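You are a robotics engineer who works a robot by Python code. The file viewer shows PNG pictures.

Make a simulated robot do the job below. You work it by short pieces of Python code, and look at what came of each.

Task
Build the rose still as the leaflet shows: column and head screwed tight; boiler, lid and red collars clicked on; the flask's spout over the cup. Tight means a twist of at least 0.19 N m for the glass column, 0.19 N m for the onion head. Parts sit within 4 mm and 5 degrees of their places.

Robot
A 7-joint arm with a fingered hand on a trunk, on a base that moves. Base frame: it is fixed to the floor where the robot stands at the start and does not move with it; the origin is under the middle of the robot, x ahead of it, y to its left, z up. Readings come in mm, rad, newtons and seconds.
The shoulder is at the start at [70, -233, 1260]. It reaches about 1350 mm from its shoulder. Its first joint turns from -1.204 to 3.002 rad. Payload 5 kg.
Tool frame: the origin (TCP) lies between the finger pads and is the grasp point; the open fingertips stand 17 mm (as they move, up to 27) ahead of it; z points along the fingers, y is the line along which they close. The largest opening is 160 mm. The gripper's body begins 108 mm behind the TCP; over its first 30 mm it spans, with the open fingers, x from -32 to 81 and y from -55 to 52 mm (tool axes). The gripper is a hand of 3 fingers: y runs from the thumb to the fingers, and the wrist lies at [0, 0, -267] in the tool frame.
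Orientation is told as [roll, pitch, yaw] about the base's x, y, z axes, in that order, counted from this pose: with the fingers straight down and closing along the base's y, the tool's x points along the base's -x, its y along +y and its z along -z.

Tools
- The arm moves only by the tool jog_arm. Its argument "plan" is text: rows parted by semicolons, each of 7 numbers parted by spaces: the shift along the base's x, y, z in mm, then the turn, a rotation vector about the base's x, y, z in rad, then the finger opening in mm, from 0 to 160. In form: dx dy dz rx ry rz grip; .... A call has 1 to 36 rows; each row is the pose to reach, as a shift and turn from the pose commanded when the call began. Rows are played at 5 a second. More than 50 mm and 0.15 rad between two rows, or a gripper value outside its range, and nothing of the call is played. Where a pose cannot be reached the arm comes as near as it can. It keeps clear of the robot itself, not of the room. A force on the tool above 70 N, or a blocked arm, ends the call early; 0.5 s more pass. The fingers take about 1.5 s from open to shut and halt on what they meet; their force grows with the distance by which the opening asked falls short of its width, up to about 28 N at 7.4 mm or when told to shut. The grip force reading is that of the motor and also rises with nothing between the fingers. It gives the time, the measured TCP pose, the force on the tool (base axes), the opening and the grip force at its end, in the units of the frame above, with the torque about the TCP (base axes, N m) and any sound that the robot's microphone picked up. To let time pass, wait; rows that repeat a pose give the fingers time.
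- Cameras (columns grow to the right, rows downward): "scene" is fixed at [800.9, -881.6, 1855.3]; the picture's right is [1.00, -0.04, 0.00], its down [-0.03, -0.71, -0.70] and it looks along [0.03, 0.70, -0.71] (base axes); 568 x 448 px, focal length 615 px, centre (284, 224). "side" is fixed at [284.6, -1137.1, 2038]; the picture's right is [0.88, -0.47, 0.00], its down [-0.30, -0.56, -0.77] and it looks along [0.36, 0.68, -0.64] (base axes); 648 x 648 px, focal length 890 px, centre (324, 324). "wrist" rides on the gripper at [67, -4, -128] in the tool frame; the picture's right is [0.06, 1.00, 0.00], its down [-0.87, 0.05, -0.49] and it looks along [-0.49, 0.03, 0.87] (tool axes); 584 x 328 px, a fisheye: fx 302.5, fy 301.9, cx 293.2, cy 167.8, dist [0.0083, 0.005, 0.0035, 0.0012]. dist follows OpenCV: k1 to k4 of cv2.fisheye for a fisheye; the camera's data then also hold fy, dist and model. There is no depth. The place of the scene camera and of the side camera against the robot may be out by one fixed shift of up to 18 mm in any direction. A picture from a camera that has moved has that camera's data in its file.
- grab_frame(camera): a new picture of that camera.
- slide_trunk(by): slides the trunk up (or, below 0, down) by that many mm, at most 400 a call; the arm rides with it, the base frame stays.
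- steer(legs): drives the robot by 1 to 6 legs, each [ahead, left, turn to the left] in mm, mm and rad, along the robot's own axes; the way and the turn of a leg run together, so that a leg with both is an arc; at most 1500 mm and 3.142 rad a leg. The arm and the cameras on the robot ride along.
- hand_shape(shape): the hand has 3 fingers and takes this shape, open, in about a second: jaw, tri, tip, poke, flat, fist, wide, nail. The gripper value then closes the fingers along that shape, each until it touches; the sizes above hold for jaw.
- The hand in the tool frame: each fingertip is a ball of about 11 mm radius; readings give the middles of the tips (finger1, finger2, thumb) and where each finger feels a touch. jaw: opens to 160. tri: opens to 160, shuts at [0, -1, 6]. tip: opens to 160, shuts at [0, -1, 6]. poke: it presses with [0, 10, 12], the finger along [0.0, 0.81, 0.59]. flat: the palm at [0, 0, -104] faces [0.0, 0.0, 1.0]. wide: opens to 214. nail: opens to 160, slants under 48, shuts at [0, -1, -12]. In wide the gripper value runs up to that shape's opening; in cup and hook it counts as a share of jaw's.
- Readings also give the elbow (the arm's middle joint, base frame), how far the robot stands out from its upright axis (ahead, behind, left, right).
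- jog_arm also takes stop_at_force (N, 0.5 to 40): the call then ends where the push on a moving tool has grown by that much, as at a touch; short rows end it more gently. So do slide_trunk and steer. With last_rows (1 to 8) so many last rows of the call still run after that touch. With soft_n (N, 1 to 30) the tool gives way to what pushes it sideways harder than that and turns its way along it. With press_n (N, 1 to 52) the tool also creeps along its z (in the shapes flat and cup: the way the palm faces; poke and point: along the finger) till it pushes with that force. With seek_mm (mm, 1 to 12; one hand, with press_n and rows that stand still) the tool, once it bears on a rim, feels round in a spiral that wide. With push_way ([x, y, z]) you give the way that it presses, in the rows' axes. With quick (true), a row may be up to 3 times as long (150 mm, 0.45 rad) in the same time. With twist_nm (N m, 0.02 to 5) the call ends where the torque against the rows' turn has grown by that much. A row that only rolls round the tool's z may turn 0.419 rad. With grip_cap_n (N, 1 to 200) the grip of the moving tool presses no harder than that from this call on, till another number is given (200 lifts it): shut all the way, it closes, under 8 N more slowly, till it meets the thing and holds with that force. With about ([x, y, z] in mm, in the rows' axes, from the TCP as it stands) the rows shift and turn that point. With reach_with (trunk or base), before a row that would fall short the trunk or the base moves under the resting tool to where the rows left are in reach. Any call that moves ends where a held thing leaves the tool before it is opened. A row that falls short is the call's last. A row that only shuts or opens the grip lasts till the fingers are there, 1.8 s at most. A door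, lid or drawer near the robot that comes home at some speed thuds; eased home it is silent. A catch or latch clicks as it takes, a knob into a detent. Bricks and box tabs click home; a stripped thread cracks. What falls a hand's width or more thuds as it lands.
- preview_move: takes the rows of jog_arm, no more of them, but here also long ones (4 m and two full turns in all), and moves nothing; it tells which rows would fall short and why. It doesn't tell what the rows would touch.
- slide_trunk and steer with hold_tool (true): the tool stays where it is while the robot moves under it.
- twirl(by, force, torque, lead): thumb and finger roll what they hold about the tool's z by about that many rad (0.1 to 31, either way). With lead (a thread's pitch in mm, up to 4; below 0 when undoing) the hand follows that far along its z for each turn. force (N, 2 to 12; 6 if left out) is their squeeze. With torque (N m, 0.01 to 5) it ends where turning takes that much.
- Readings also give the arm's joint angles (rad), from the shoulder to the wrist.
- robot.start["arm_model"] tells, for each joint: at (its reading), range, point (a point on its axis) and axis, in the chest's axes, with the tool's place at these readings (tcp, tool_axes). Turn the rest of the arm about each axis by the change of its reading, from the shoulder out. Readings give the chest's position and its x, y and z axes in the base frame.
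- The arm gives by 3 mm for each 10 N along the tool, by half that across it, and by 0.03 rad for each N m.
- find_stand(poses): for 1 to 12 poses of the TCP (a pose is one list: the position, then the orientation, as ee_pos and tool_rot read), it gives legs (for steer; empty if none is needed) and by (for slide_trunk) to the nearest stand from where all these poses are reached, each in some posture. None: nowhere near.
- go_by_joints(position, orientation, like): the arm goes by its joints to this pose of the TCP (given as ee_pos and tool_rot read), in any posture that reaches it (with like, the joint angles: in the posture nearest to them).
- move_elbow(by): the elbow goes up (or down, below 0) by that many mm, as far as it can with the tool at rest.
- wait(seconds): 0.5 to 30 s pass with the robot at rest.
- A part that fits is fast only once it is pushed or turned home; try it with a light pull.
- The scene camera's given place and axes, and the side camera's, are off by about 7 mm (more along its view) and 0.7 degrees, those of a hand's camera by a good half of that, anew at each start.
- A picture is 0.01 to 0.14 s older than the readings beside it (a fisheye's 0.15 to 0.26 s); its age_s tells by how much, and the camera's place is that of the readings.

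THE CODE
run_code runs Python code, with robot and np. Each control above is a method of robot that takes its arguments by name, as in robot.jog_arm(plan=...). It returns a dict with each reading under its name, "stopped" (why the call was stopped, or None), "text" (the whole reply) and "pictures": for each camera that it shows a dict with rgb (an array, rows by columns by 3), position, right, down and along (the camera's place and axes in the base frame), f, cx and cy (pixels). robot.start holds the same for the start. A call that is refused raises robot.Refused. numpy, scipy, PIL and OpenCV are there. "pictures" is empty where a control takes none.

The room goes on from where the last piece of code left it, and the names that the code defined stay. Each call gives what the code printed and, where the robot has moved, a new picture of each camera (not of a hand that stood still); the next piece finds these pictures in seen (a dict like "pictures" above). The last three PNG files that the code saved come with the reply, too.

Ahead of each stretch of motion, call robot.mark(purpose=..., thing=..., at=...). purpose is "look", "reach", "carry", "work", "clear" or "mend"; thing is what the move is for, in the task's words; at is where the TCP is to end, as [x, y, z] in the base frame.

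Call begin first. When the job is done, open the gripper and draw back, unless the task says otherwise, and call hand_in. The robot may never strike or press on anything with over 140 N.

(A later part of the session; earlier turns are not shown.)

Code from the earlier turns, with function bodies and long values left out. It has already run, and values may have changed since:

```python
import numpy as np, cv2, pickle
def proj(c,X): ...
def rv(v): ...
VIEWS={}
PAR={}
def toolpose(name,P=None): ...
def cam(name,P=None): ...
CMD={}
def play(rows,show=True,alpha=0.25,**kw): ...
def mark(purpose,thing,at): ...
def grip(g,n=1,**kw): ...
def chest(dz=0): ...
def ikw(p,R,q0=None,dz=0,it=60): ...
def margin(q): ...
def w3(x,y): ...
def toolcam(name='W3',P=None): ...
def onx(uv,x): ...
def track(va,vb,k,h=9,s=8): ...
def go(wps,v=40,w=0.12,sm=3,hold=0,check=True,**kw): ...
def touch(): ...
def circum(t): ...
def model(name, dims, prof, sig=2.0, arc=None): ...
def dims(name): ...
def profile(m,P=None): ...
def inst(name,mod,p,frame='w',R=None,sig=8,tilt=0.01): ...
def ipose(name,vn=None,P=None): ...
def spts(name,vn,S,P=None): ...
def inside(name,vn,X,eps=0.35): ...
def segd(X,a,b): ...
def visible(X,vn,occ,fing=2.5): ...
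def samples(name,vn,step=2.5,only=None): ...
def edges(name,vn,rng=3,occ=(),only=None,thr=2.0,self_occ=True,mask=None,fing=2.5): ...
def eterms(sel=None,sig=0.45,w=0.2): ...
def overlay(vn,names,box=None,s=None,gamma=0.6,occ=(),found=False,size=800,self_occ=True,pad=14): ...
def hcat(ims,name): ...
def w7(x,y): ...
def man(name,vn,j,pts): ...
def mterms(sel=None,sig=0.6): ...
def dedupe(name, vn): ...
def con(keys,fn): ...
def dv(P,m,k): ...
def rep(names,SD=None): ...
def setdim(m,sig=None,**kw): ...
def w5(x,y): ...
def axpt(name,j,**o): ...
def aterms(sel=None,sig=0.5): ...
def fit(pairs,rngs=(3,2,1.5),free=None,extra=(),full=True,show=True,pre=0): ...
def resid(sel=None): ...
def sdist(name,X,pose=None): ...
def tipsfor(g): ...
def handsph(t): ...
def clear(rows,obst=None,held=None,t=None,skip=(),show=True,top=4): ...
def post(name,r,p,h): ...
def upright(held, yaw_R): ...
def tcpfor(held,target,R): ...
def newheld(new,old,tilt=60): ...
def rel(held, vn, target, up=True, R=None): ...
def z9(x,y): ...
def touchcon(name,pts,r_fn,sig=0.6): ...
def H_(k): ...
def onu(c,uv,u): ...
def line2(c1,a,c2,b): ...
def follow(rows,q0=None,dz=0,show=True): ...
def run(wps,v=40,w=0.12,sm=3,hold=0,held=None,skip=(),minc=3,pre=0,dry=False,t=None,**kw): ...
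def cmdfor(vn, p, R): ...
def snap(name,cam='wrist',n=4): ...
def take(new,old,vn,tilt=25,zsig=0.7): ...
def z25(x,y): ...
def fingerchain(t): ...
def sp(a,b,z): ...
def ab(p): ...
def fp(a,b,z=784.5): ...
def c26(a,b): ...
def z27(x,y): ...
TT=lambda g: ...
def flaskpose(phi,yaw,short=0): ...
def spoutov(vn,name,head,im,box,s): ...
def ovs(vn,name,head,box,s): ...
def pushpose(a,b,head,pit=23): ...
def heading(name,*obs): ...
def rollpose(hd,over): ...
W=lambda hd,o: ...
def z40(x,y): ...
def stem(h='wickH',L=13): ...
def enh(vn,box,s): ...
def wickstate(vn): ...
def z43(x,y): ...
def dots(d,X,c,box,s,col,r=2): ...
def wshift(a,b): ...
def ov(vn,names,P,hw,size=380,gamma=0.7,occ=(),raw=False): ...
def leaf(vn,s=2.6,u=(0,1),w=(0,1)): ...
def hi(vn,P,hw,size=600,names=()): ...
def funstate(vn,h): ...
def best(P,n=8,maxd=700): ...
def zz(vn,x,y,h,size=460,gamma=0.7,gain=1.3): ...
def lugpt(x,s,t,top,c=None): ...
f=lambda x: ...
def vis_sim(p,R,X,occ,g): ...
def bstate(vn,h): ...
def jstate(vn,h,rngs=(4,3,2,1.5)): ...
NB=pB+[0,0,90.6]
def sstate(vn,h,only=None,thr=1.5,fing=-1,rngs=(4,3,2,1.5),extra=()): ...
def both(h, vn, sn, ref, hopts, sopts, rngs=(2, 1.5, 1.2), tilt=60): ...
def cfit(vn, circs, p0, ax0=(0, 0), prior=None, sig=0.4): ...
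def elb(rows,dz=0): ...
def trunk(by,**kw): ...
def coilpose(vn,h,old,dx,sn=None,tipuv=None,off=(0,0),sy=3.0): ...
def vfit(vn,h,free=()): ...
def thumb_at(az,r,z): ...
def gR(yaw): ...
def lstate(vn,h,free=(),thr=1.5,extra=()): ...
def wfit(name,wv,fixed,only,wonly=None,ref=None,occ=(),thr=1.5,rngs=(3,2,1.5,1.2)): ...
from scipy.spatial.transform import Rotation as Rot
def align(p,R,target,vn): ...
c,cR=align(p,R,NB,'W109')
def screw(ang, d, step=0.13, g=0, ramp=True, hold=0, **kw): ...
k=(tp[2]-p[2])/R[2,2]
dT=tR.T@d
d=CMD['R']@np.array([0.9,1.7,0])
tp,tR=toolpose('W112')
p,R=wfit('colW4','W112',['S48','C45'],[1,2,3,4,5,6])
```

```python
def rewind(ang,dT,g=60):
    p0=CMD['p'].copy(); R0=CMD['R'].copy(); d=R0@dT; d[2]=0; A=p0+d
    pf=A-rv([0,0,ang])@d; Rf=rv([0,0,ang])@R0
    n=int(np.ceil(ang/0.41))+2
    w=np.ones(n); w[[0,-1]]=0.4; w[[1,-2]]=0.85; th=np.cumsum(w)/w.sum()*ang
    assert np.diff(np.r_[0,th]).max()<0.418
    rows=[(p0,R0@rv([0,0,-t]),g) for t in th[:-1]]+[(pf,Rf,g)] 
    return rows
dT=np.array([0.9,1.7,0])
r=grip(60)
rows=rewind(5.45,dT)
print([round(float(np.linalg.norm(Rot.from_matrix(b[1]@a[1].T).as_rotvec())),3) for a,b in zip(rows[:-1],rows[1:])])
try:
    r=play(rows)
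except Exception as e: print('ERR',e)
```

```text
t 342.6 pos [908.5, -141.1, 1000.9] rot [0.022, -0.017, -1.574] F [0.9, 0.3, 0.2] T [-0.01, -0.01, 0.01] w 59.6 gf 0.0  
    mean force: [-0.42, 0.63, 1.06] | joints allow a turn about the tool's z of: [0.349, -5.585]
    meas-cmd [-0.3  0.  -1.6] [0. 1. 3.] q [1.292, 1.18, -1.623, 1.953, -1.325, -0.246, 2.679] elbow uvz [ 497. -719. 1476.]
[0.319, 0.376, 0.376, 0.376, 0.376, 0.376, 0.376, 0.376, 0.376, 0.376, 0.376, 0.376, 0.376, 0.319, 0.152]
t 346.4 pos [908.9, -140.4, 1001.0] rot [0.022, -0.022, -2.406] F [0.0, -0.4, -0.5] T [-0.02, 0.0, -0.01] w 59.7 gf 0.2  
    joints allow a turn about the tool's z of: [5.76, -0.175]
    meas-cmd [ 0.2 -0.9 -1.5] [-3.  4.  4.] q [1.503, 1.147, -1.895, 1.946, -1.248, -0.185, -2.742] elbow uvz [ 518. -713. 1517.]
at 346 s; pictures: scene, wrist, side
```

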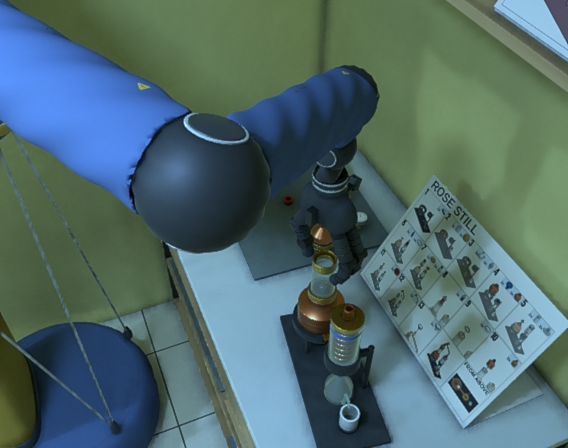

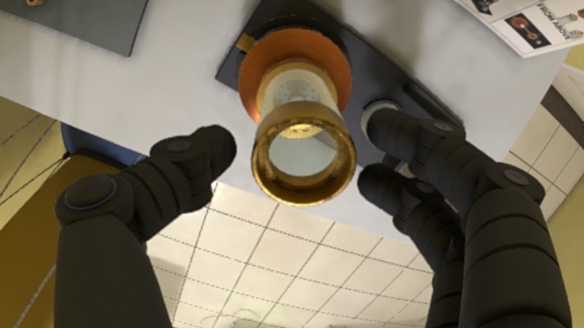

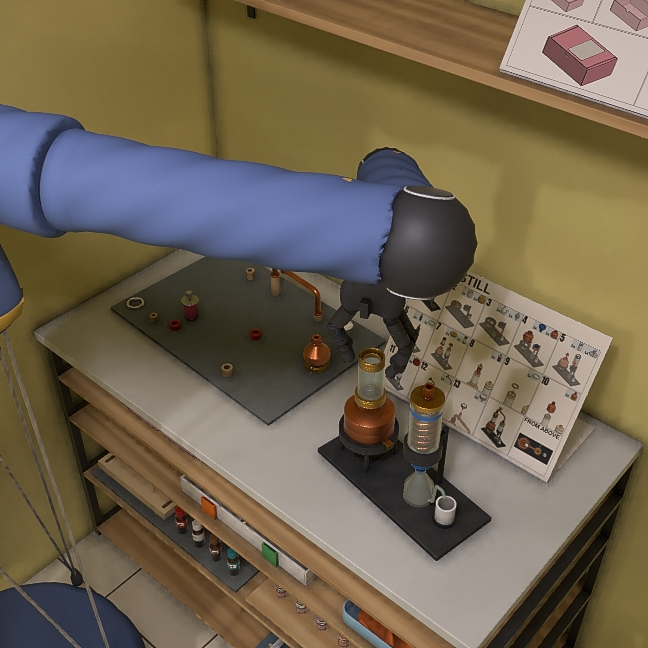

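```python
snap('W113','wrist'); snap('S49','side',4); snap('C46','scene',4)
inst('colW5','column',[NB[0],NB[1],906.1],tilt=20)
p,R=wfit('colW5','W113',['S49','C46'],[1,2,3,4,5,6]); print(p-NB)
tp,tR=toolpose('W113'); print('grip point in tool',tR.T@(p+R[:,2]*92-tp), 'axis', tR.T@R[:,2])
```

```text
colW5 base [910.3, -140.7, 906.02] tilt [7.3 6.9] in hand [1.72, -1.18, 95.56] v [ 0.3  0.  -0.2 -0.4 -1.3  0. ]
colW5/W113 n294/384 0.44; colW5/S49 n126/169 0.43; colW5/C46 n107/154 0.40; tripod/W113 n67/101 0.58; boiler/W113 n78/80 0.39; 
[-0.1  0.1 -6.7]
grip point in tool [0.7 1.  3.6] axis [-0.  0. -1.]
at 346 s; pictures: none, as the robot has not moved
```

```python
sh=tR@np.array([0.6,-0.5,0]); sh[2]=0
r=play([(CMD['p']+sh,CMD['R'],52),(CMD['p']+sh,CMD['R'],0)],grip_cap_n=20)
dT=np.array([0.1,1.6,0])
def dnow(): 
    d=CMD['R']@dT; d[2]=0; return d
print(r['gripper_width'])
r=screw(4.0,dnow(),step=0.112,press_n=3,twist_nm=0.11)
print(CMD['p'],r['stopped'])
```

```text
t 348.3 pos [909.6, -140.1, 1001.3] rot [0.025, -0.021, -2.412] F [0.9, -1.6, -0.4] T [0.0, -0.03, 0.06] w 38.8 gf 19.7  
    touch: [[9.4, 21.9, 6.0], [-12.8, 20.7, 6.2], [1.1, -22.4, 4.1]] | joints allow a turn about the tool's z of: [5.76, -0.175]
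    meas-cmd [ 0.8 -1.3 -1.2] [-4.  2. -2.] q [1.501, 1.145, -1.894, 1.946, -1.248, -0.187, -2.738] elbow uvz [ 524. -711. 1517.]
38.8
t 355.9 pos [910.8, -141.1, 998.0] rot [0.027, -0.019, -0.124] F [-1.5, 0.4, 1.9] T [-0.02, 0.02, 0.03] w 38.2 gf 20.1  
    touch: [[9.9, 22.7, 6.6], [-13.6, 20.4, 6.2], [1.9, -23.3, 4.9]] | joints allow a turn about the tool's z of: [1.745, -4.189]
    meas-cmd [ 1.   0.4 -4.5] [ 4. -2.  3.] q [1.21, 1.201, -1.529, 1.946, -1.309, -0.241, 1.187] elbow uvz [ 480. -725. 1465.]
[ 910.8 -141.1  998. ] None
at 356 s; pictures: scene, wrist, side
```

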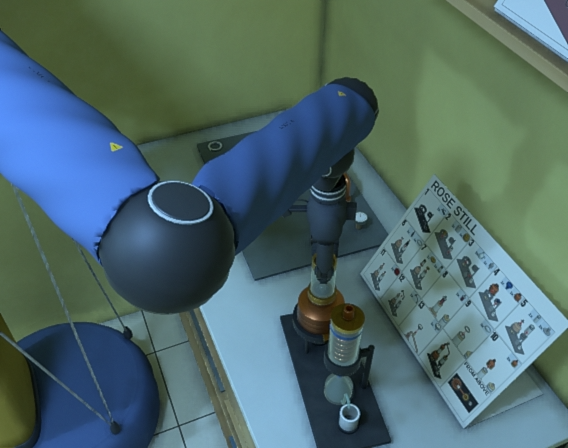

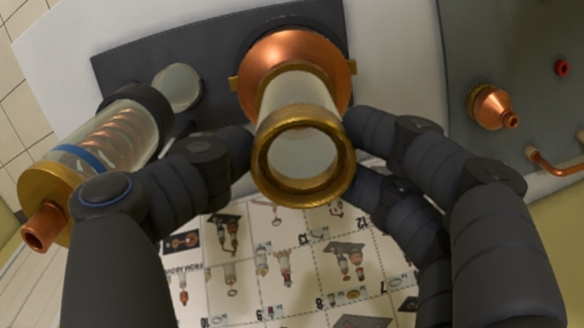

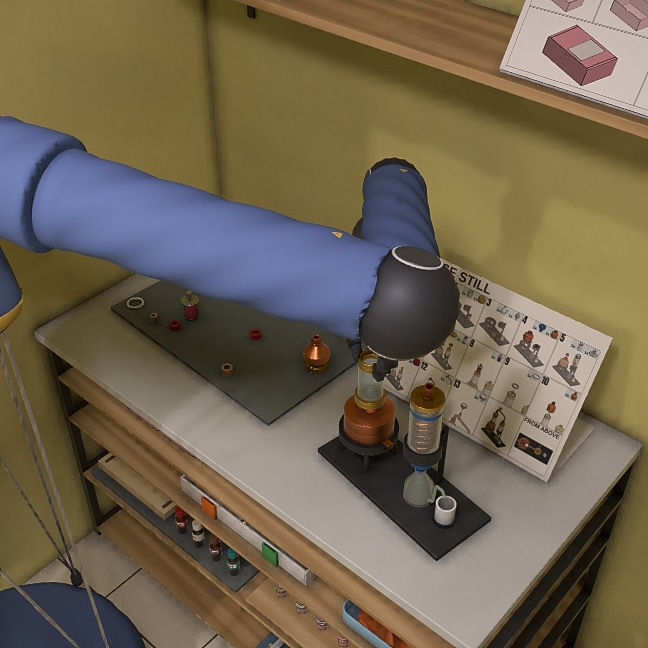

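```python
snap('W114','wrist'); snap('S50','side',4); snap('C47','scene',4)
inst('colW6','column',[NB[0],NB[1],904.1],tilt=20)
p,R=wfit('colW6','W114',['S50','C47'],[1,2,3,4,5,6]); print(p-NB)
r=screw(1.55,dnow(),step=0.112,press_n=3,twist_nm=0.11)
print(CMD['p'],r['stopped'])
```

```text
colW6 base [910.22, -140.31, 903.39] tilt [-4.   3.5] in hand [0.98, -1.73, 95.52] v [-1.2  0.6  1.6 -0.1  0.8  0. ]
colW6/W114 n279/359 0.44; colW6/S50 n126/171 0.46; colW6/C47 n103/153 0.41; tripod/W114 n56/99 0.47; boiler/W114 n60/74 0.50; 
[-0.2  0.5 -9.3]
t 359.2 pos [908.6, -139.5, 997.0] rot [0.025, -0.021, -1.678] F [0.2, -0.4, 2.9] T [-0.01, 0.01, 0.09] w 39.1 gf 20.7  
    touch: [[10.3, 22.3, 6.1], [-12.6, 20.2, 5.5], [2.0, -22.2, 4.3]] | joints allow a turn about the tool's z of: [0.175, -5.76]
    meas-cmd [-0.7 -0.1 -1. ] [-2.  2. -4.] q [1.127, 1.169, -1.415, 1.941, -1.401, -0.286, 2.768] elbow uvz [ 486. -717. 1444.]
[ 908.6 -139.5  997. ] None
at 359 s; pictures: scene, wrist, side
```

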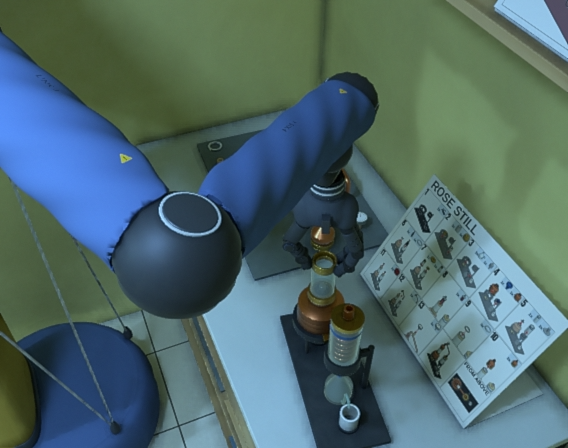

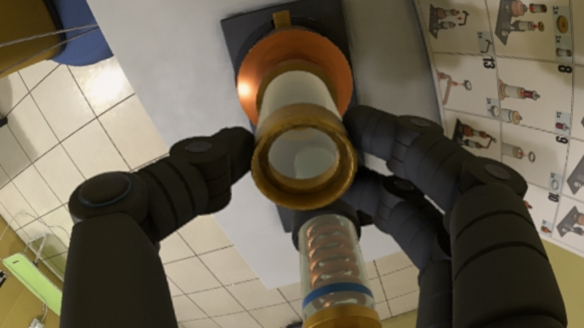

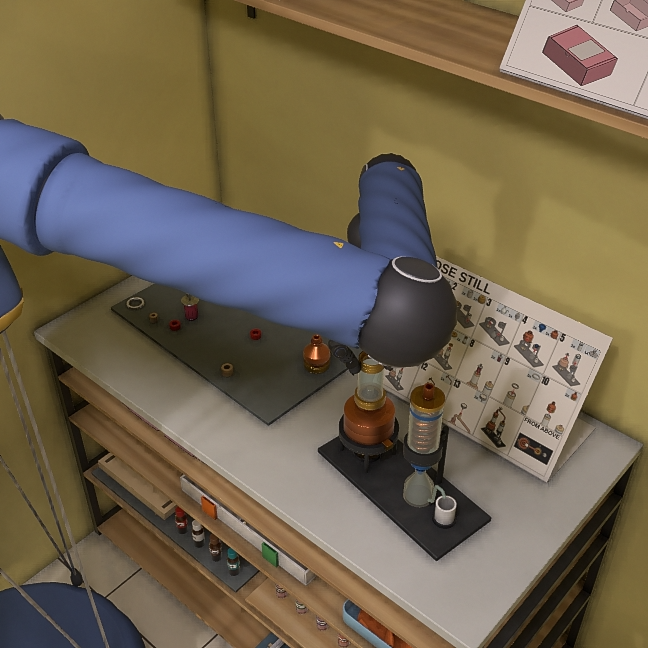

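```python
g=robot.grab_frame(camera='wrist'); print([k for k in g.keys()])
if 'torque' in g:
    T=np.array([robot.grab_frame(camera='wrist')['torque'] for i in range(8)]); print(T.T.round(2).tolist(),T.mean(0).round(3).tolist())
snap('W115','wrist'); snap('S51','side',4); snap('C48','scene',4)
inst('colW7','column',[NB[0],NB[1],903.1],tilt=20)
p,R=wfit('colW7','W115',['S51','C48'],[1,2,3,4,5,6]); print(p-NB)
```

```text
['stopped', 'text', 'taken', 'pictures']
colW7 base [910.18, -140.68, 903.17] tilt [-2.5  6.4] in hand [1.14, -1.21, 94.33] v [-0.2  0.1  0.5 -0.   0.  -0. ]
colW7/W115 n281/360 0.39; colW7/S51 n114/171 0.41; colW7/C48 n119/153 0.45; tripod/W115 n51/100 0.43; boiler/W115 n69/73 0.41; 
[-0.2  0.1 -9.5]
at 359 s; pictures: none, as the robot has not moved
```

```python
def torq(n=3):
    T=[]
    for i in range(n):
        r=robot.wait(seconds=0.5); T.append(r['torque'])
    T=np.array(T); print('Tz',T[:,2].round(3).tolist(),'mean %.3f'%T[:,2].mean(),'F',r.get('contact_force')); return T[:,2].mean()
torq(3); print(r['text'][-300:])
```

```text
Tz [0.03, 0.04, 0.01] mean 0.027 F [-0.1, -1.8, 2.7]
w a turn about the tool's z of: [0.175, -5.76]
trunk travel left (down, up): [-938.0, 2.0]
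robot x, y, heading: [169.4, 85.7, 0.35]
stands out: [701.0, 280.0, 280.0, 833.0]
chest position: [178.9, 78.7, 1546.8]
chest axes: [[0.9379, 0.3469, -0.0035], [-0.3469, 0.9379, 0.0055], [0.0052, -0.004, 1.0]]
at 361 s; pictures: scene, wrist, side
```

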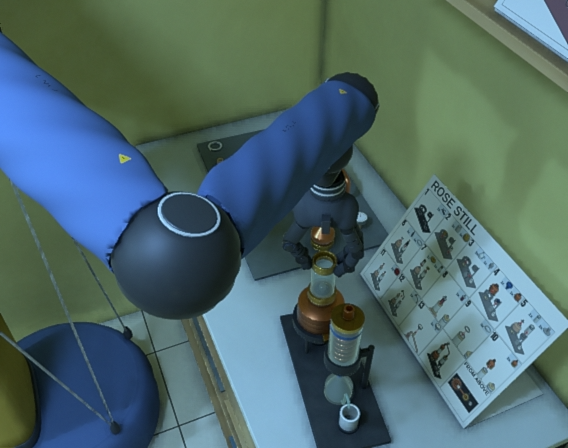

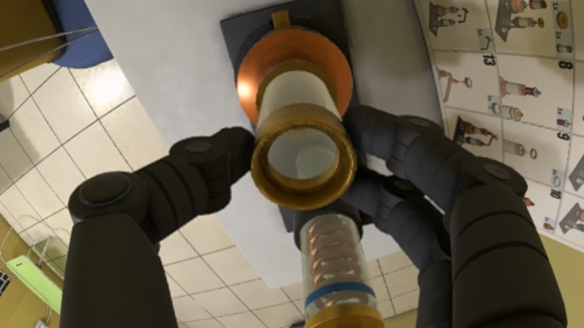

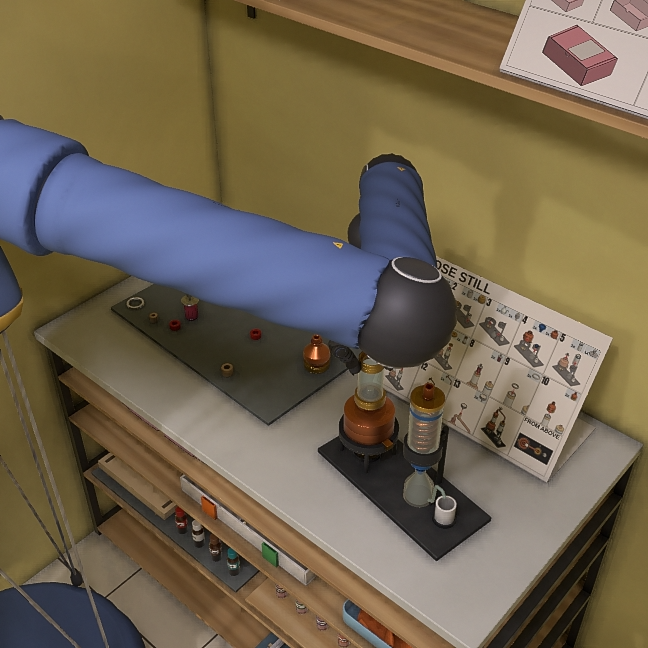

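```python
print([np.round(j['range'],2).tolist() for j in robot.start['arm_model']['joints']] if isinstance(robot.start['arm_model'],dict) and 'joints' in robot.start['arm_model'] else robot.start['arm_model'])
def rewind2(ang,dT,g=60,dz=0):
    p0=CMD['p'].copy(); R0=CMD['R'].copy(); d=R0@dT; d[2]=0; A=p0+d
    n=int(np.ceil(ang/0.40))+2
    w=np.ones(n); w[[0,-1]]=0.35; w[[1,-2]]=0.85; th=np.cumsum(w)/w.sum()*ang
    return [(A-rv([0,0,t])@d+[0,0,dz*t/ang],rv([0,0,t])@R0,g) for t in th]
r=grip(60)
try:
    r=play(rewind2(4.0,dT,dz=2))
except Exception as e:
    print('ERR',e)
```

```text
{'at': [1.98776, -0.34191, -1.49069, 1.67796, -1.46119, 0.37943, 2.05687], 'range': [[-1.15192, 2.96706], [-0.40143, 2.56563], [-2.56563, 2.56563], [0.03491, 2.51327], [-1.46608, 1.46608], [-2.00713, 2.00713], [-3.00197, 3.00197]], 'point': [[65.2, -145.8, 0.7], [65.2, -233.8, 0.7], [210.1, -177.3, 65.6], [535.4, -10.2, 214.5], [384.8, 387.0, 184.6], [416.2, 403.4, 97.3], [416.6, 403.4, 42.3]], 'axis': [[0.0, -1.0, -0.0004], [0.4085, 0.0004, -0.9127], [0.8599, 0.3351, 0.385], [-0.3827, -0.0757, 0.9207], [0.8188, 0.4337, 0.3761], [-0.4671, 0.8842, -0.0026], [0.0066, 0.0005, -1.0]], 'slides': [False, False, False, False, False, False, False], 'tcp': [418.0, 403.5, -169.4], 'tool_axes': [[-1.0, 0.0, -0.0066], [0.0, 1.0, 0.0005], [0.0066, 0.0005, -1.0]]}
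t 361.9 pos [908.0, -139.9, 997.3] rot [0.025, -0.016, -1.677] F [0.3, 1.1, 0.2] T [-0.03, -0.01, 0.03] w 60.7 gf 0.0  
    mean force: [-0.2, -0.95, 1.19] | joints allow a turn about the tool's z of: [0.175, -5.76]
    meas-cmd [-0.6 -0.4  0.3] [ 5. -1.  1.] q [1.126, 1.171, -1.415, 1.941, -1.398, -0.284, 2.766] elbow uvz [ 486. -720. 1442.]
t 364.8 pos [911.1, -139.7, 999.3] rot [0.026, -0.021, 2.326] F [0.2, 0.6, 0.1] T [0.0, -0.02, -0.02] w 60.7 gf 0.1  
    joints allow a turn about the tool's z of: [4.189, -1.745]
    meas-cmd [-0.2 -1.3  0.3] [-1.  1.  4.] q [1.335, 1.162, -1.676, 1.909, -1.314, -0.173, -1.244] elbow uvz [ 505. -717. 1484.]
at 365 s; pictures: scene, wrist, side
```

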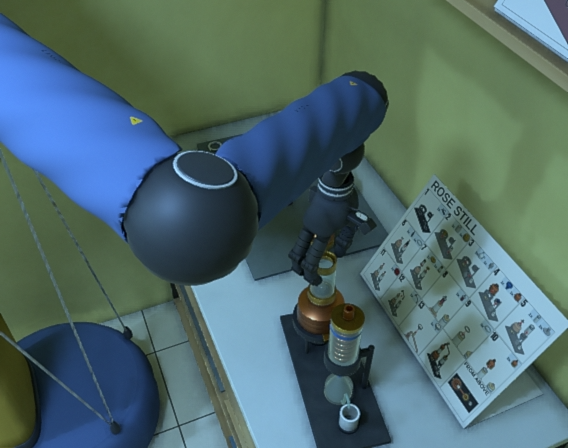

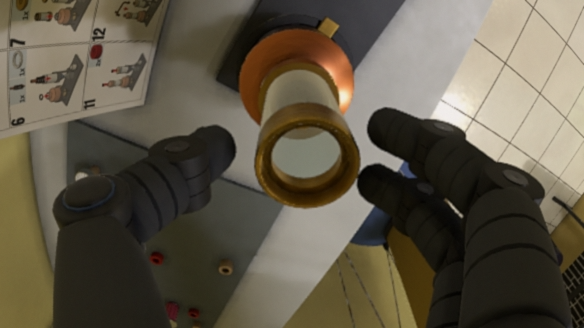

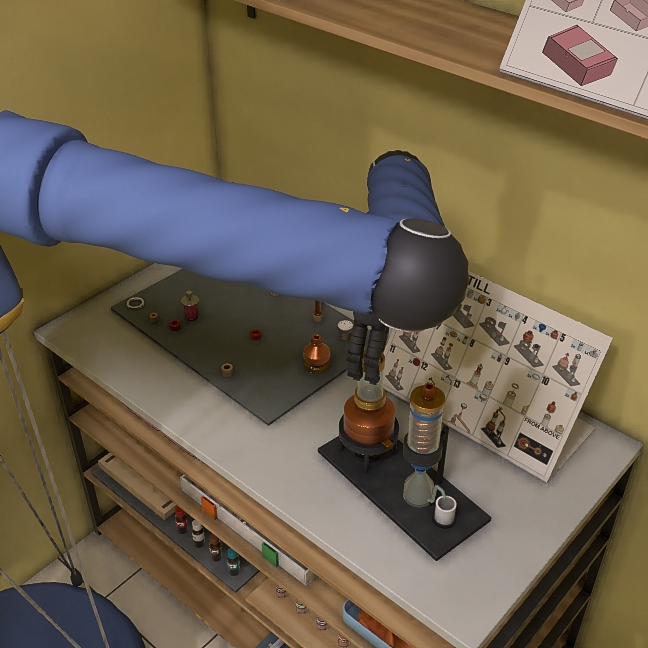

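```python
snap('W116','wrist'); snap('S52','side',4); snap('C49','scene',4)
inst('colW8','column',[NB[0],NB[1],903.1],tilt=20)
p,R=wfit('colW8','W116',['S52','C49'],[1,2,3,4,5,6]); print(p-NB)
tp,tR=toolpose('W116'); gp=tR.T@(p+R[:,2]*92-tp); print('grip point in tool',gp)
sh=tR@np.array([gp[0]-0.3,gp[1]-1.6,0]); sh[2]=0; print(sh)
r=play([(CMD['p']+sh,CMD['R'],52),(CMD['p']+sh,CMD['R'],0)],grip_cap_n=20)
dT=np.array([0.3,1.6,0])
y0=r['tool_rot'][2]
r=screw(3.6,dnow(),step=0.1,press_n=3,twist_nm=0.11)
print(CMD['p'],r['stopped'],'turned',(y0-r['tool_rot'][2])%(2*np.pi))
```

```text
colW8 base [909.87, -140.4, 903.53] tilt [ 1.2 -3.5] in hand [1.42, 0.19, 95.95] v [ 0.5  0.6  0.2 -0.4 -0.7 -0. ]
colW8/W116 n285/384 0.40; colW8/S52 n116/169 0.39; colW8/C49 n109/154 0.43; tripod/W116 n48/100 0.50; boiler/W116 n73/81 0.47; 
[-0.5  0.4 -9.2]
grip point in tool [-0.   2.7  4. ]
[-1.  -0.5  0. ]
t 366.7 pos [911.1, -140.4, 997.6] rot [0.026, -0.02, 2.32] F [0.4, -0.6, 0.1] T [0.01, -0.03, -0.01] w 38.0 gf 20.0  
    touch: [[11.6, 22.1, 5.7], [-10.3, 22.2, 5.6], [-0.4, -21.1, 4.1]] | joints allow a turn about the tool's z of: [4.189, -1.745]
    meas-cmd [ 0.8 -1.5 -1.4] [-1.  0. -2.] q [1.333, 1.164, -1.676, 1.911, -1.314, -0.175, -1.237] elbow uvz [ 503. -714. 1483.]
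t 370.1 pos [910.4, -142.0, 997.2] rot [0.027, -0.016, 0.998] F [-1.3, -0.8, 0.2] T [0.0, 0.0, -0.07] w 37.5 gf 20.1 STOP: stopped in row 15: the torque grew by the amount asked; the commanded pose is now the measured one
    touch: [[11.2, 20.7, 6.0], [-10.1, 21.3, 6.3], [-1.1, -21.0, 5.3]] | joints allow a turn about the tool's z of: [2.967, -2.967] | stopped in row 15: the torque grew by the amount asked; the commanded pose is now the measured one
    meas-cmd [ 2.5 -1.  -1.8] [   3.    6. 2276.] q [1.234, 1.19, -1.552, 1.916, -1.316, -0.195, 0.052] elbow uvz [ 487. -721. 1465.]
[ 910.4 -142.   997.2] stopped in row 15: the torque grew by the amount asked; the commanded pose is now the measured one turned 1.3219999999999998
at 370 s; pictures: scene, wrist, side
```

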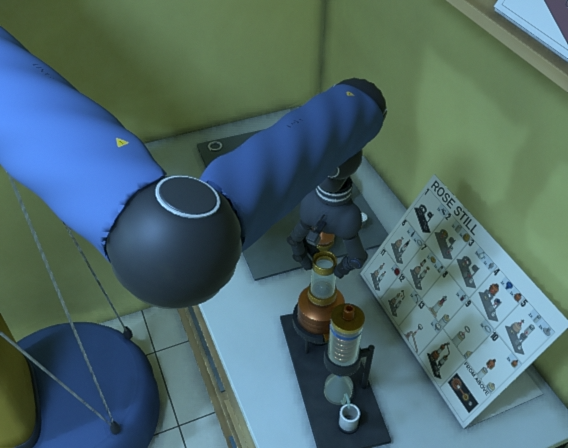

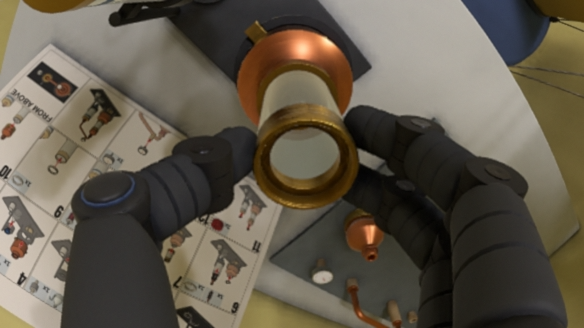

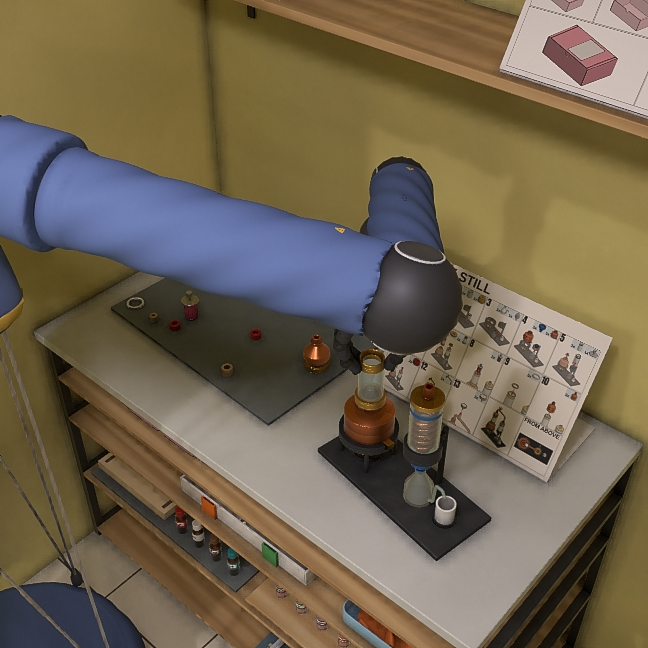

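```python
y0=r['tool_rot'][2]
for k in range(4):
    r=screw(0.14 if k==0 else 0.08,dnow(),step=0.028,twist_nm=0.36 if k==0 else 0.25,show=False)
    print(k,'turned %.3f'%(y0-r['tool_rot'][2]),'T',r['torque'],'F',r['contact_force'],r['stopped'],[l for l in r['text'].split('\n') if 'heard' in l])
    if r['stopped'] or r['torque'][2]>0.24: break
```

```text
0 turned 0.128 T [-0.03, 0.03, 0.25] F [-2.5, -1.1, 1.8] None []
at 372 s; pictures: scene, wrist, side
```

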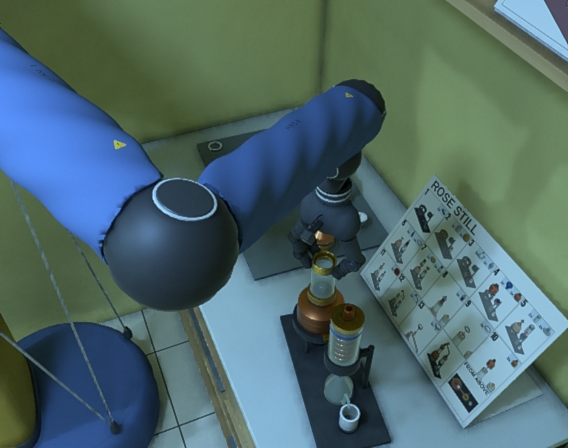

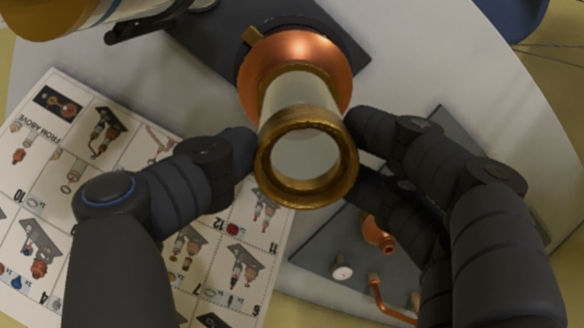

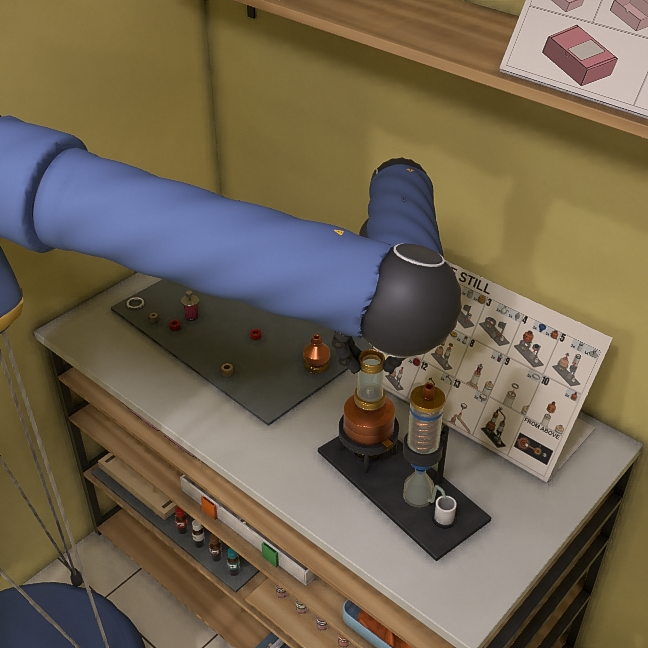

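```python
t=torq(3)
snap('W117','wrist'); snap('S53','side',4); snap('C50','scene',4)
inst('colW9','column',[NB[0],NB[1],902.4],tilt=20)
p,R=wfit('colW9','W117',['S53','C50'],[1,2,3,4,5,6]); print(p-NB)
B=np.array([NB[0],NB[1],850])
hcat([ov('S45',['boiler'],B,75,600),ov('S53',['boiler'],B,75,600),ov('W117',['boiler'],B,75,600)],'a.png')
```

```text
Tz [0.22, 0.24, 0.19] mean 0.217 F [-2.3, -1.3, 0.8]
colW9 base [910.11, -140.46, 902.6] tilt [-1.5  3.5] in hand [1.07, -0.94, 95.09] v [-0.3  0.3  1.5  0.1 -0.3  0. ]
colW9/W117 n266/362 0.49; colW9/S53 n139/171 0.42; colW9/C50 n115/153 0.43; tripod/W117 n51/99 0.43; boiler/W117 n66/75 0.47; 
[ -0.3   0.3 -10.1]
at 373 s; pictures: scene, wrist, side, a.png
```

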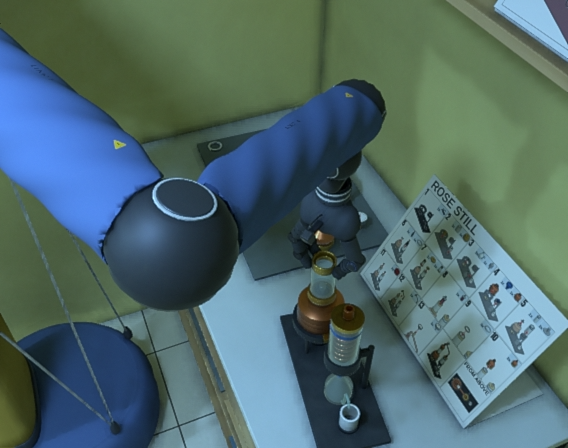

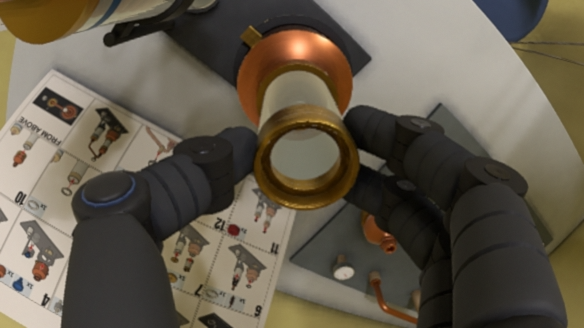

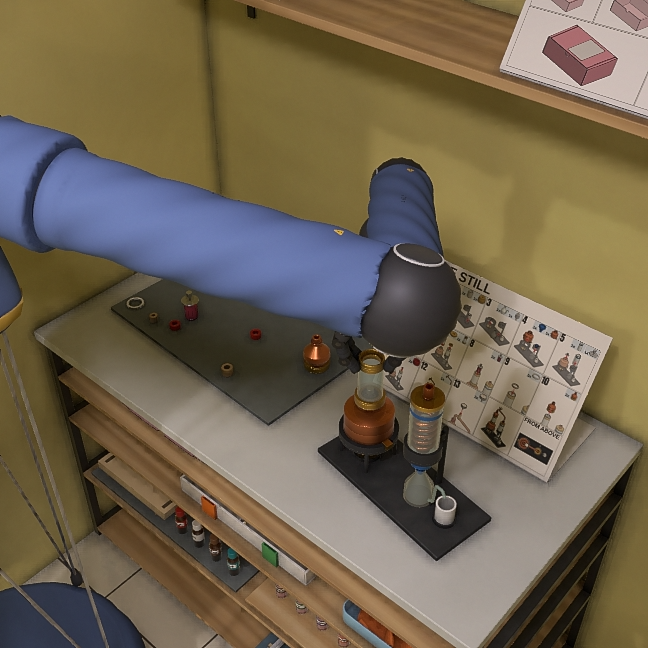

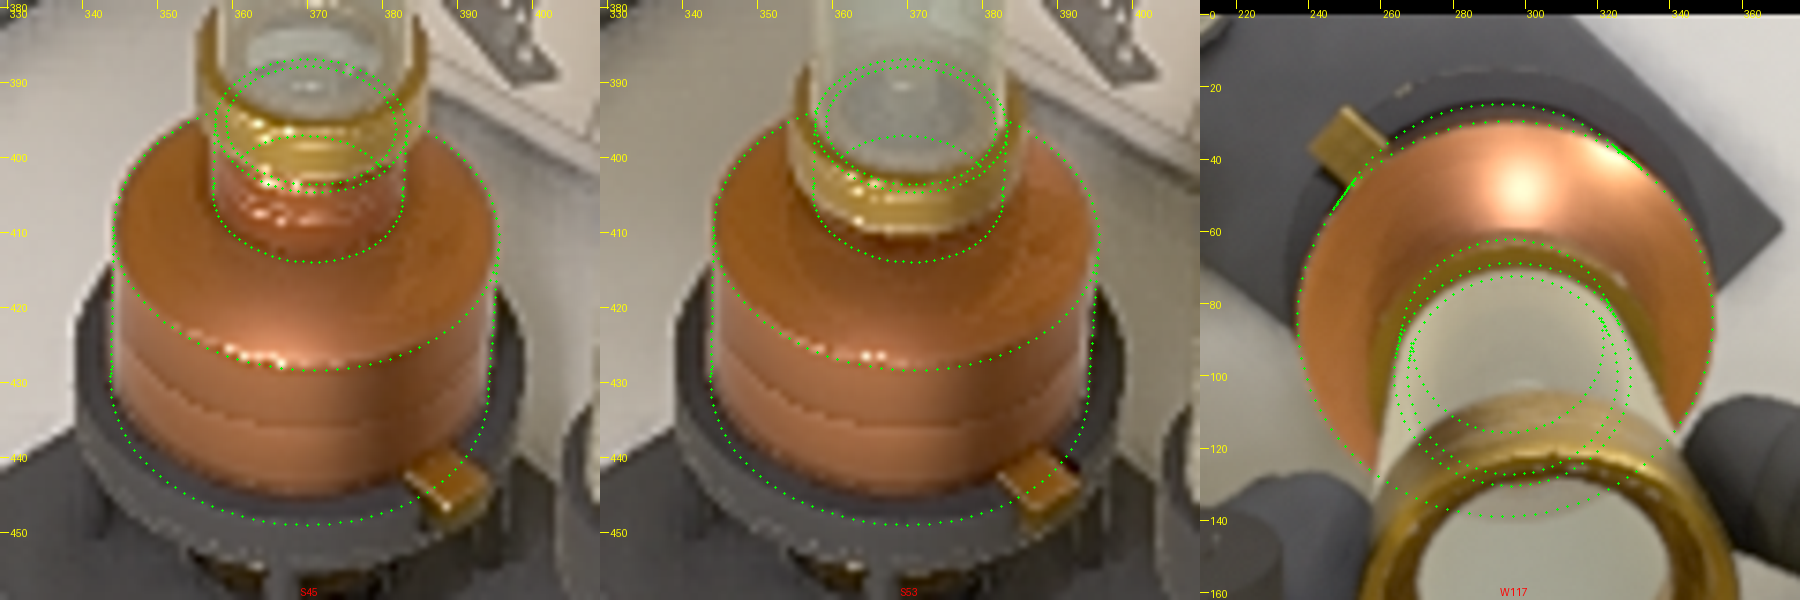

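```python
print([k for k in VIEWS if k.startswith('S')][-22:])
Lg=np.array([NB[0],NB[1],835])+55*np.array([np.cos(np.radians(-79)),np.sin(np.radians(-79)),0])
hcat([ov(v,[],Lg,22,320) for v in ['S38','S45','S46','S48','S50','S53']],'a.png')
for v in ['S38','S44','S45','S46','S47','S48','S49','S50','S51','S52','S53']:
    inst('bt','boiler',PAR['i:boiler'][:3],tilt=0.01)
    fit([('bt',v,dict(thr=1.5,only=[1,2],occ=['tripod']))],rngs=(2,1.5,1.2),full=False,free=['i:bt'],show=False)
    q=PAR['i:bt'][:3]; print(v,np.round(proj(cam(v),q+[0,0,54]),2).tolist() if True else '',end=' | ')
```

```text
['S32', 'S33', 'S34', 'S35', 'S36', 'S37', 'S38', 'S39', 'S40', 'S41', 'S42', 'S43', 'S44', 'S45', 'S46', 'S47', 'S48', 'S49', 'S50', 'S51', 'S52', 'S53']
S38 [[369.68, 409.5]] | S44 [[369.69, 409.57]] | S45 [[369.66, 409.55]] | S46 [[369.69, 409.51]] | S47 [[369.54, 409.22]] | S48 [[369.69, 409.35]] | S49 [[369.69, 409.32]] | S50 [[369.64, 409.39]] | S51 [[369.58, 409.48]] | S52 [[369.57, 409.51]] | S53 [[369.43, 409.25]] |
at 373 s; pictures: a.png
```

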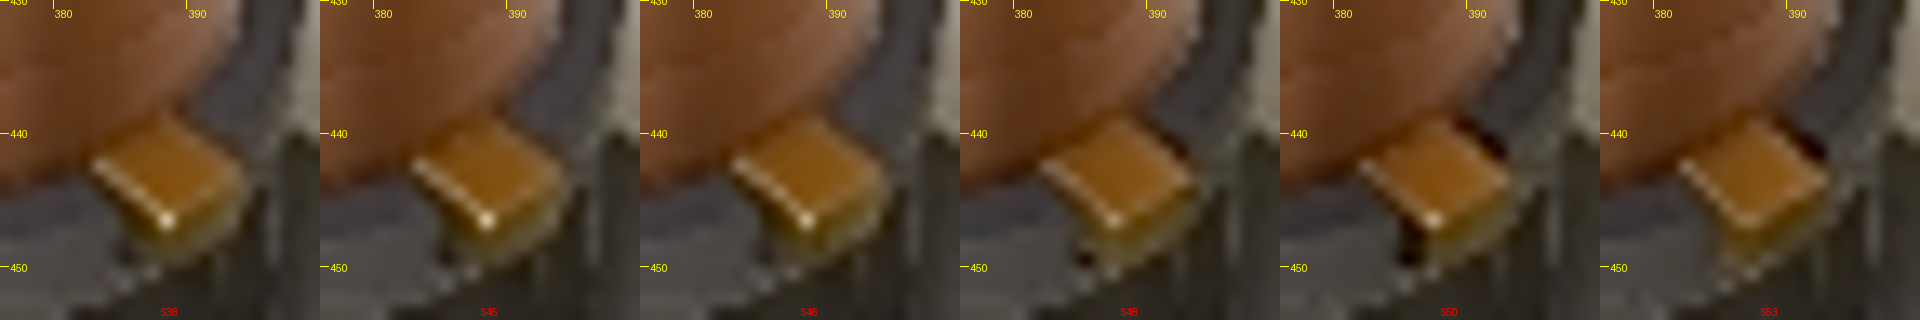

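```python
r=screw(0.05,dnow(),step=0.025,twist_nm=0.2)
t=torq(3)
```

```text
t 373.9 pos [911.0, -142.8, 997.0] rot [0.025, -0.015, 0.813] F [-1.6, -0.6, 0.3] T [-0.03, 0.05, 0.27] w 37.3 gf 20.1  
    touch: [[10.4, 20.9, 6.5], [-10.8, 21.5, 5.3], [-0.5, -21.0, 4.4]] | joints allow a turn about the tool's z of: [2.793, -3.142]
    meas-cmd [ 0.7 -0.5 -0.2] [-2. -1.  5.] q [1.22, 1.196, -1.538, 1.922, -1.316, -0.202, 0.237] elbow uvz [ 481. -721. 1465.]
Tz [0.27, 0.28, 0.26] mean 0.270 F [-2.4, 0.0, 0.4]
at 375 s; pictures: scene, wrist, side
```

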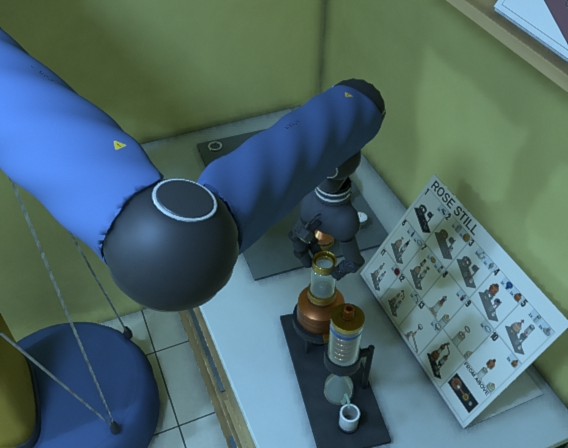

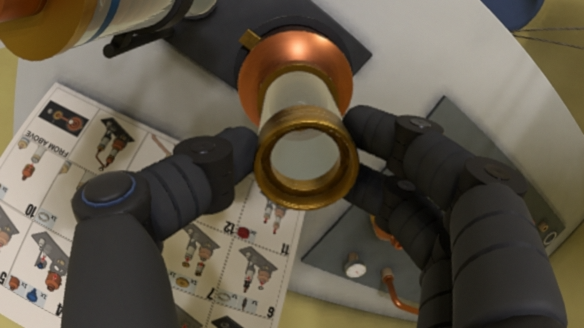

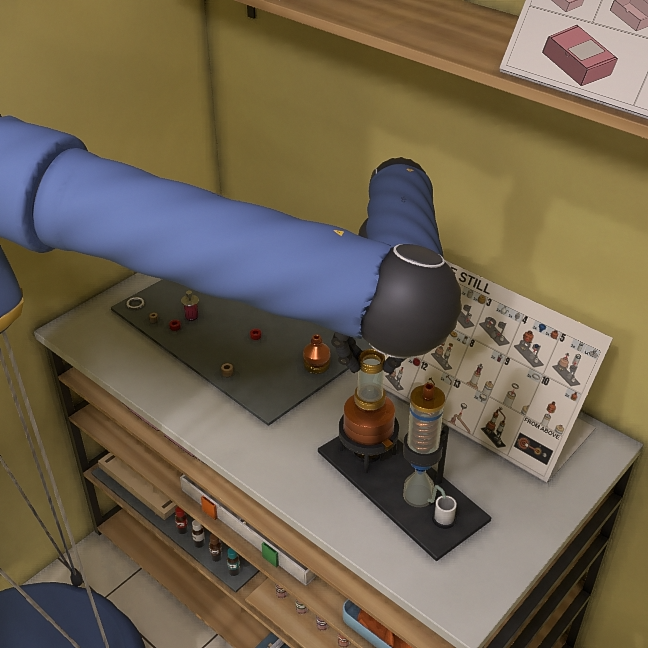

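```python
r=screw(-0.09,dnow(),step=0.045)
mark('work','boiler',(CMD['p']+[0,0,3]).tolist())
z0=CMD['p'].copy()
r=go([(z0+[0,0,6],CMD['R'],0,1.5)],sm=1,check=False,hold=2,stop_at_force=9.5)
snap('S54','side',4); snap('W118','wrist')
hcat([ov(v,['boiler'],B,70,600) for v in ['S53','S54']],'a.png')
```

```text
t 376.2 pos [912.2, -141.6, 996.7] rot [0.028, -0.017, 0.891] F [0.9, -2.2, 0.6] T [-0.01, 0.0, -0.07] w 37.3 gf 20.0  
    touch: [[12.0, 21.3, 6.2], [-11.1, 22.4, 5.9], [-0.6, -21.3, 4.9]] | joints allow a turn about the tool's z of: [2.793, -3.142]
    meas-cmd [ 1.9  0.5 -0.5] [ 1.  0. -7.] q [1.22, 1.194, -1.538, 1.92, -1.316, -0.201, 0.159] elbow uvz [ 484. -724. 1468.]
t 377.6 pos [911.7, -141.3, 1001.0] rot [0.028, -0.018, 0.891] F [-0.4, -1.4, -6.2] T [-0.05, -0.03, 0.01] w 37.3 gf 19.9  
    mean force: [-0.39, -0.25, -5.94] | touch: [[12.3, 21.5, 5.9], [-11.2, 22.8, 5.8], [-1.6, -21.6, 5.2]] | joints allow a turn about the tool's z of: [2.793, -3.142]
    meas-cmd [ 1.4  0.8 -2.2] [ 2. -0. -7.] q [1.223, 1.196, -1.534, 1.925, -1.323, -0.197, 0.161] elbow uvz [ 484. -722. 1462.]
at 378 s; pictures: scene, wrist, side, a.png
```

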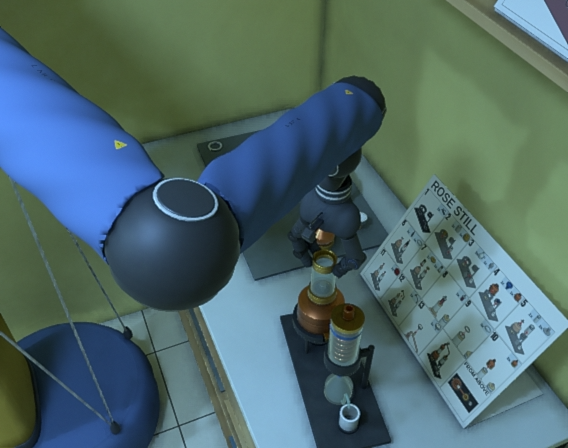

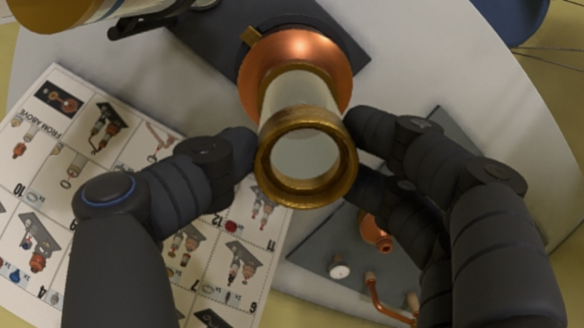

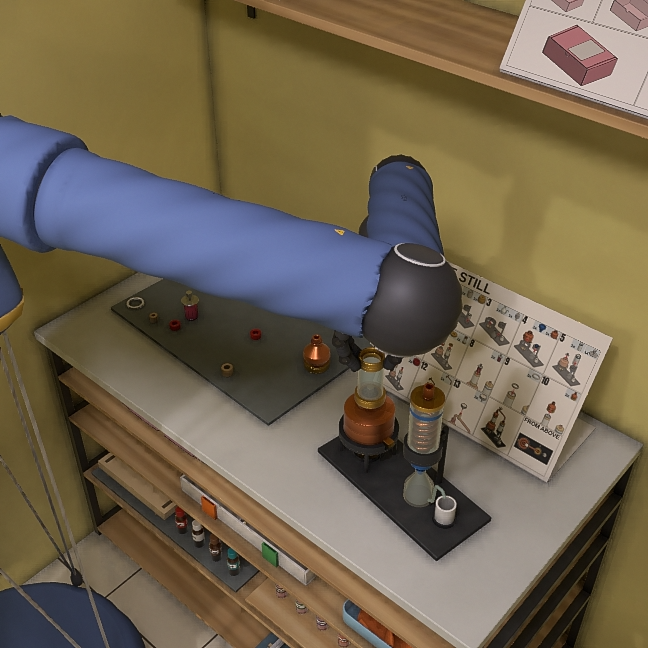

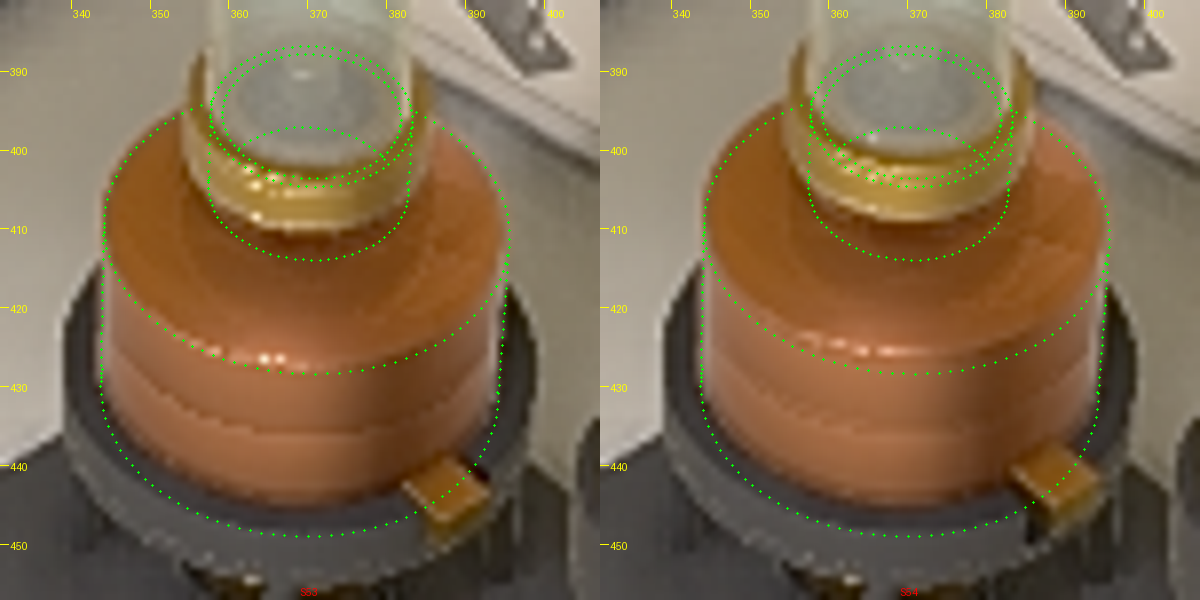

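```python
mark('mend','boiler',(CMD['p']+[0,0,-8]).tolist())
z1=CMD['p'].copy()
r=go([(z1+[0,0,-20],CMD['R'],0,2.5)],sm=1,check=False,stop_at_force=26,grip_cap_n=26)
snap('S55','side',4); snap('W119','wrist')
hcat([ov(v,['boiler'],B,70,600) for v in ['S38','S53','S55']],'a.png')
```

```text
t 380.1 pos [912.1, -142.5, 991.5] rot [0.027, -0.021, 0.89] F [-2.1, -5.8, 22.0] T [-0.05, 0.07, -0.07] w 39.3 gf 25.8  
    touch: [[11.9, 21.9, 4.2], [-11.0, 22.1, 4.9], [0.0, -19.8, 4.5]] | joints allow a turn about the tool's z of: [2.793, -3.142]
    meas-cmd [ 1.8 -0.4  8.3] [ 4. -3. -8.] q [1.208, 1.189, -1.534, 1.908, -1.306, -0.204, 0.147] elbow uvz [ 486. -721. 1461.]
at 380 s; pictures: scene, wrist, side, a.png
```

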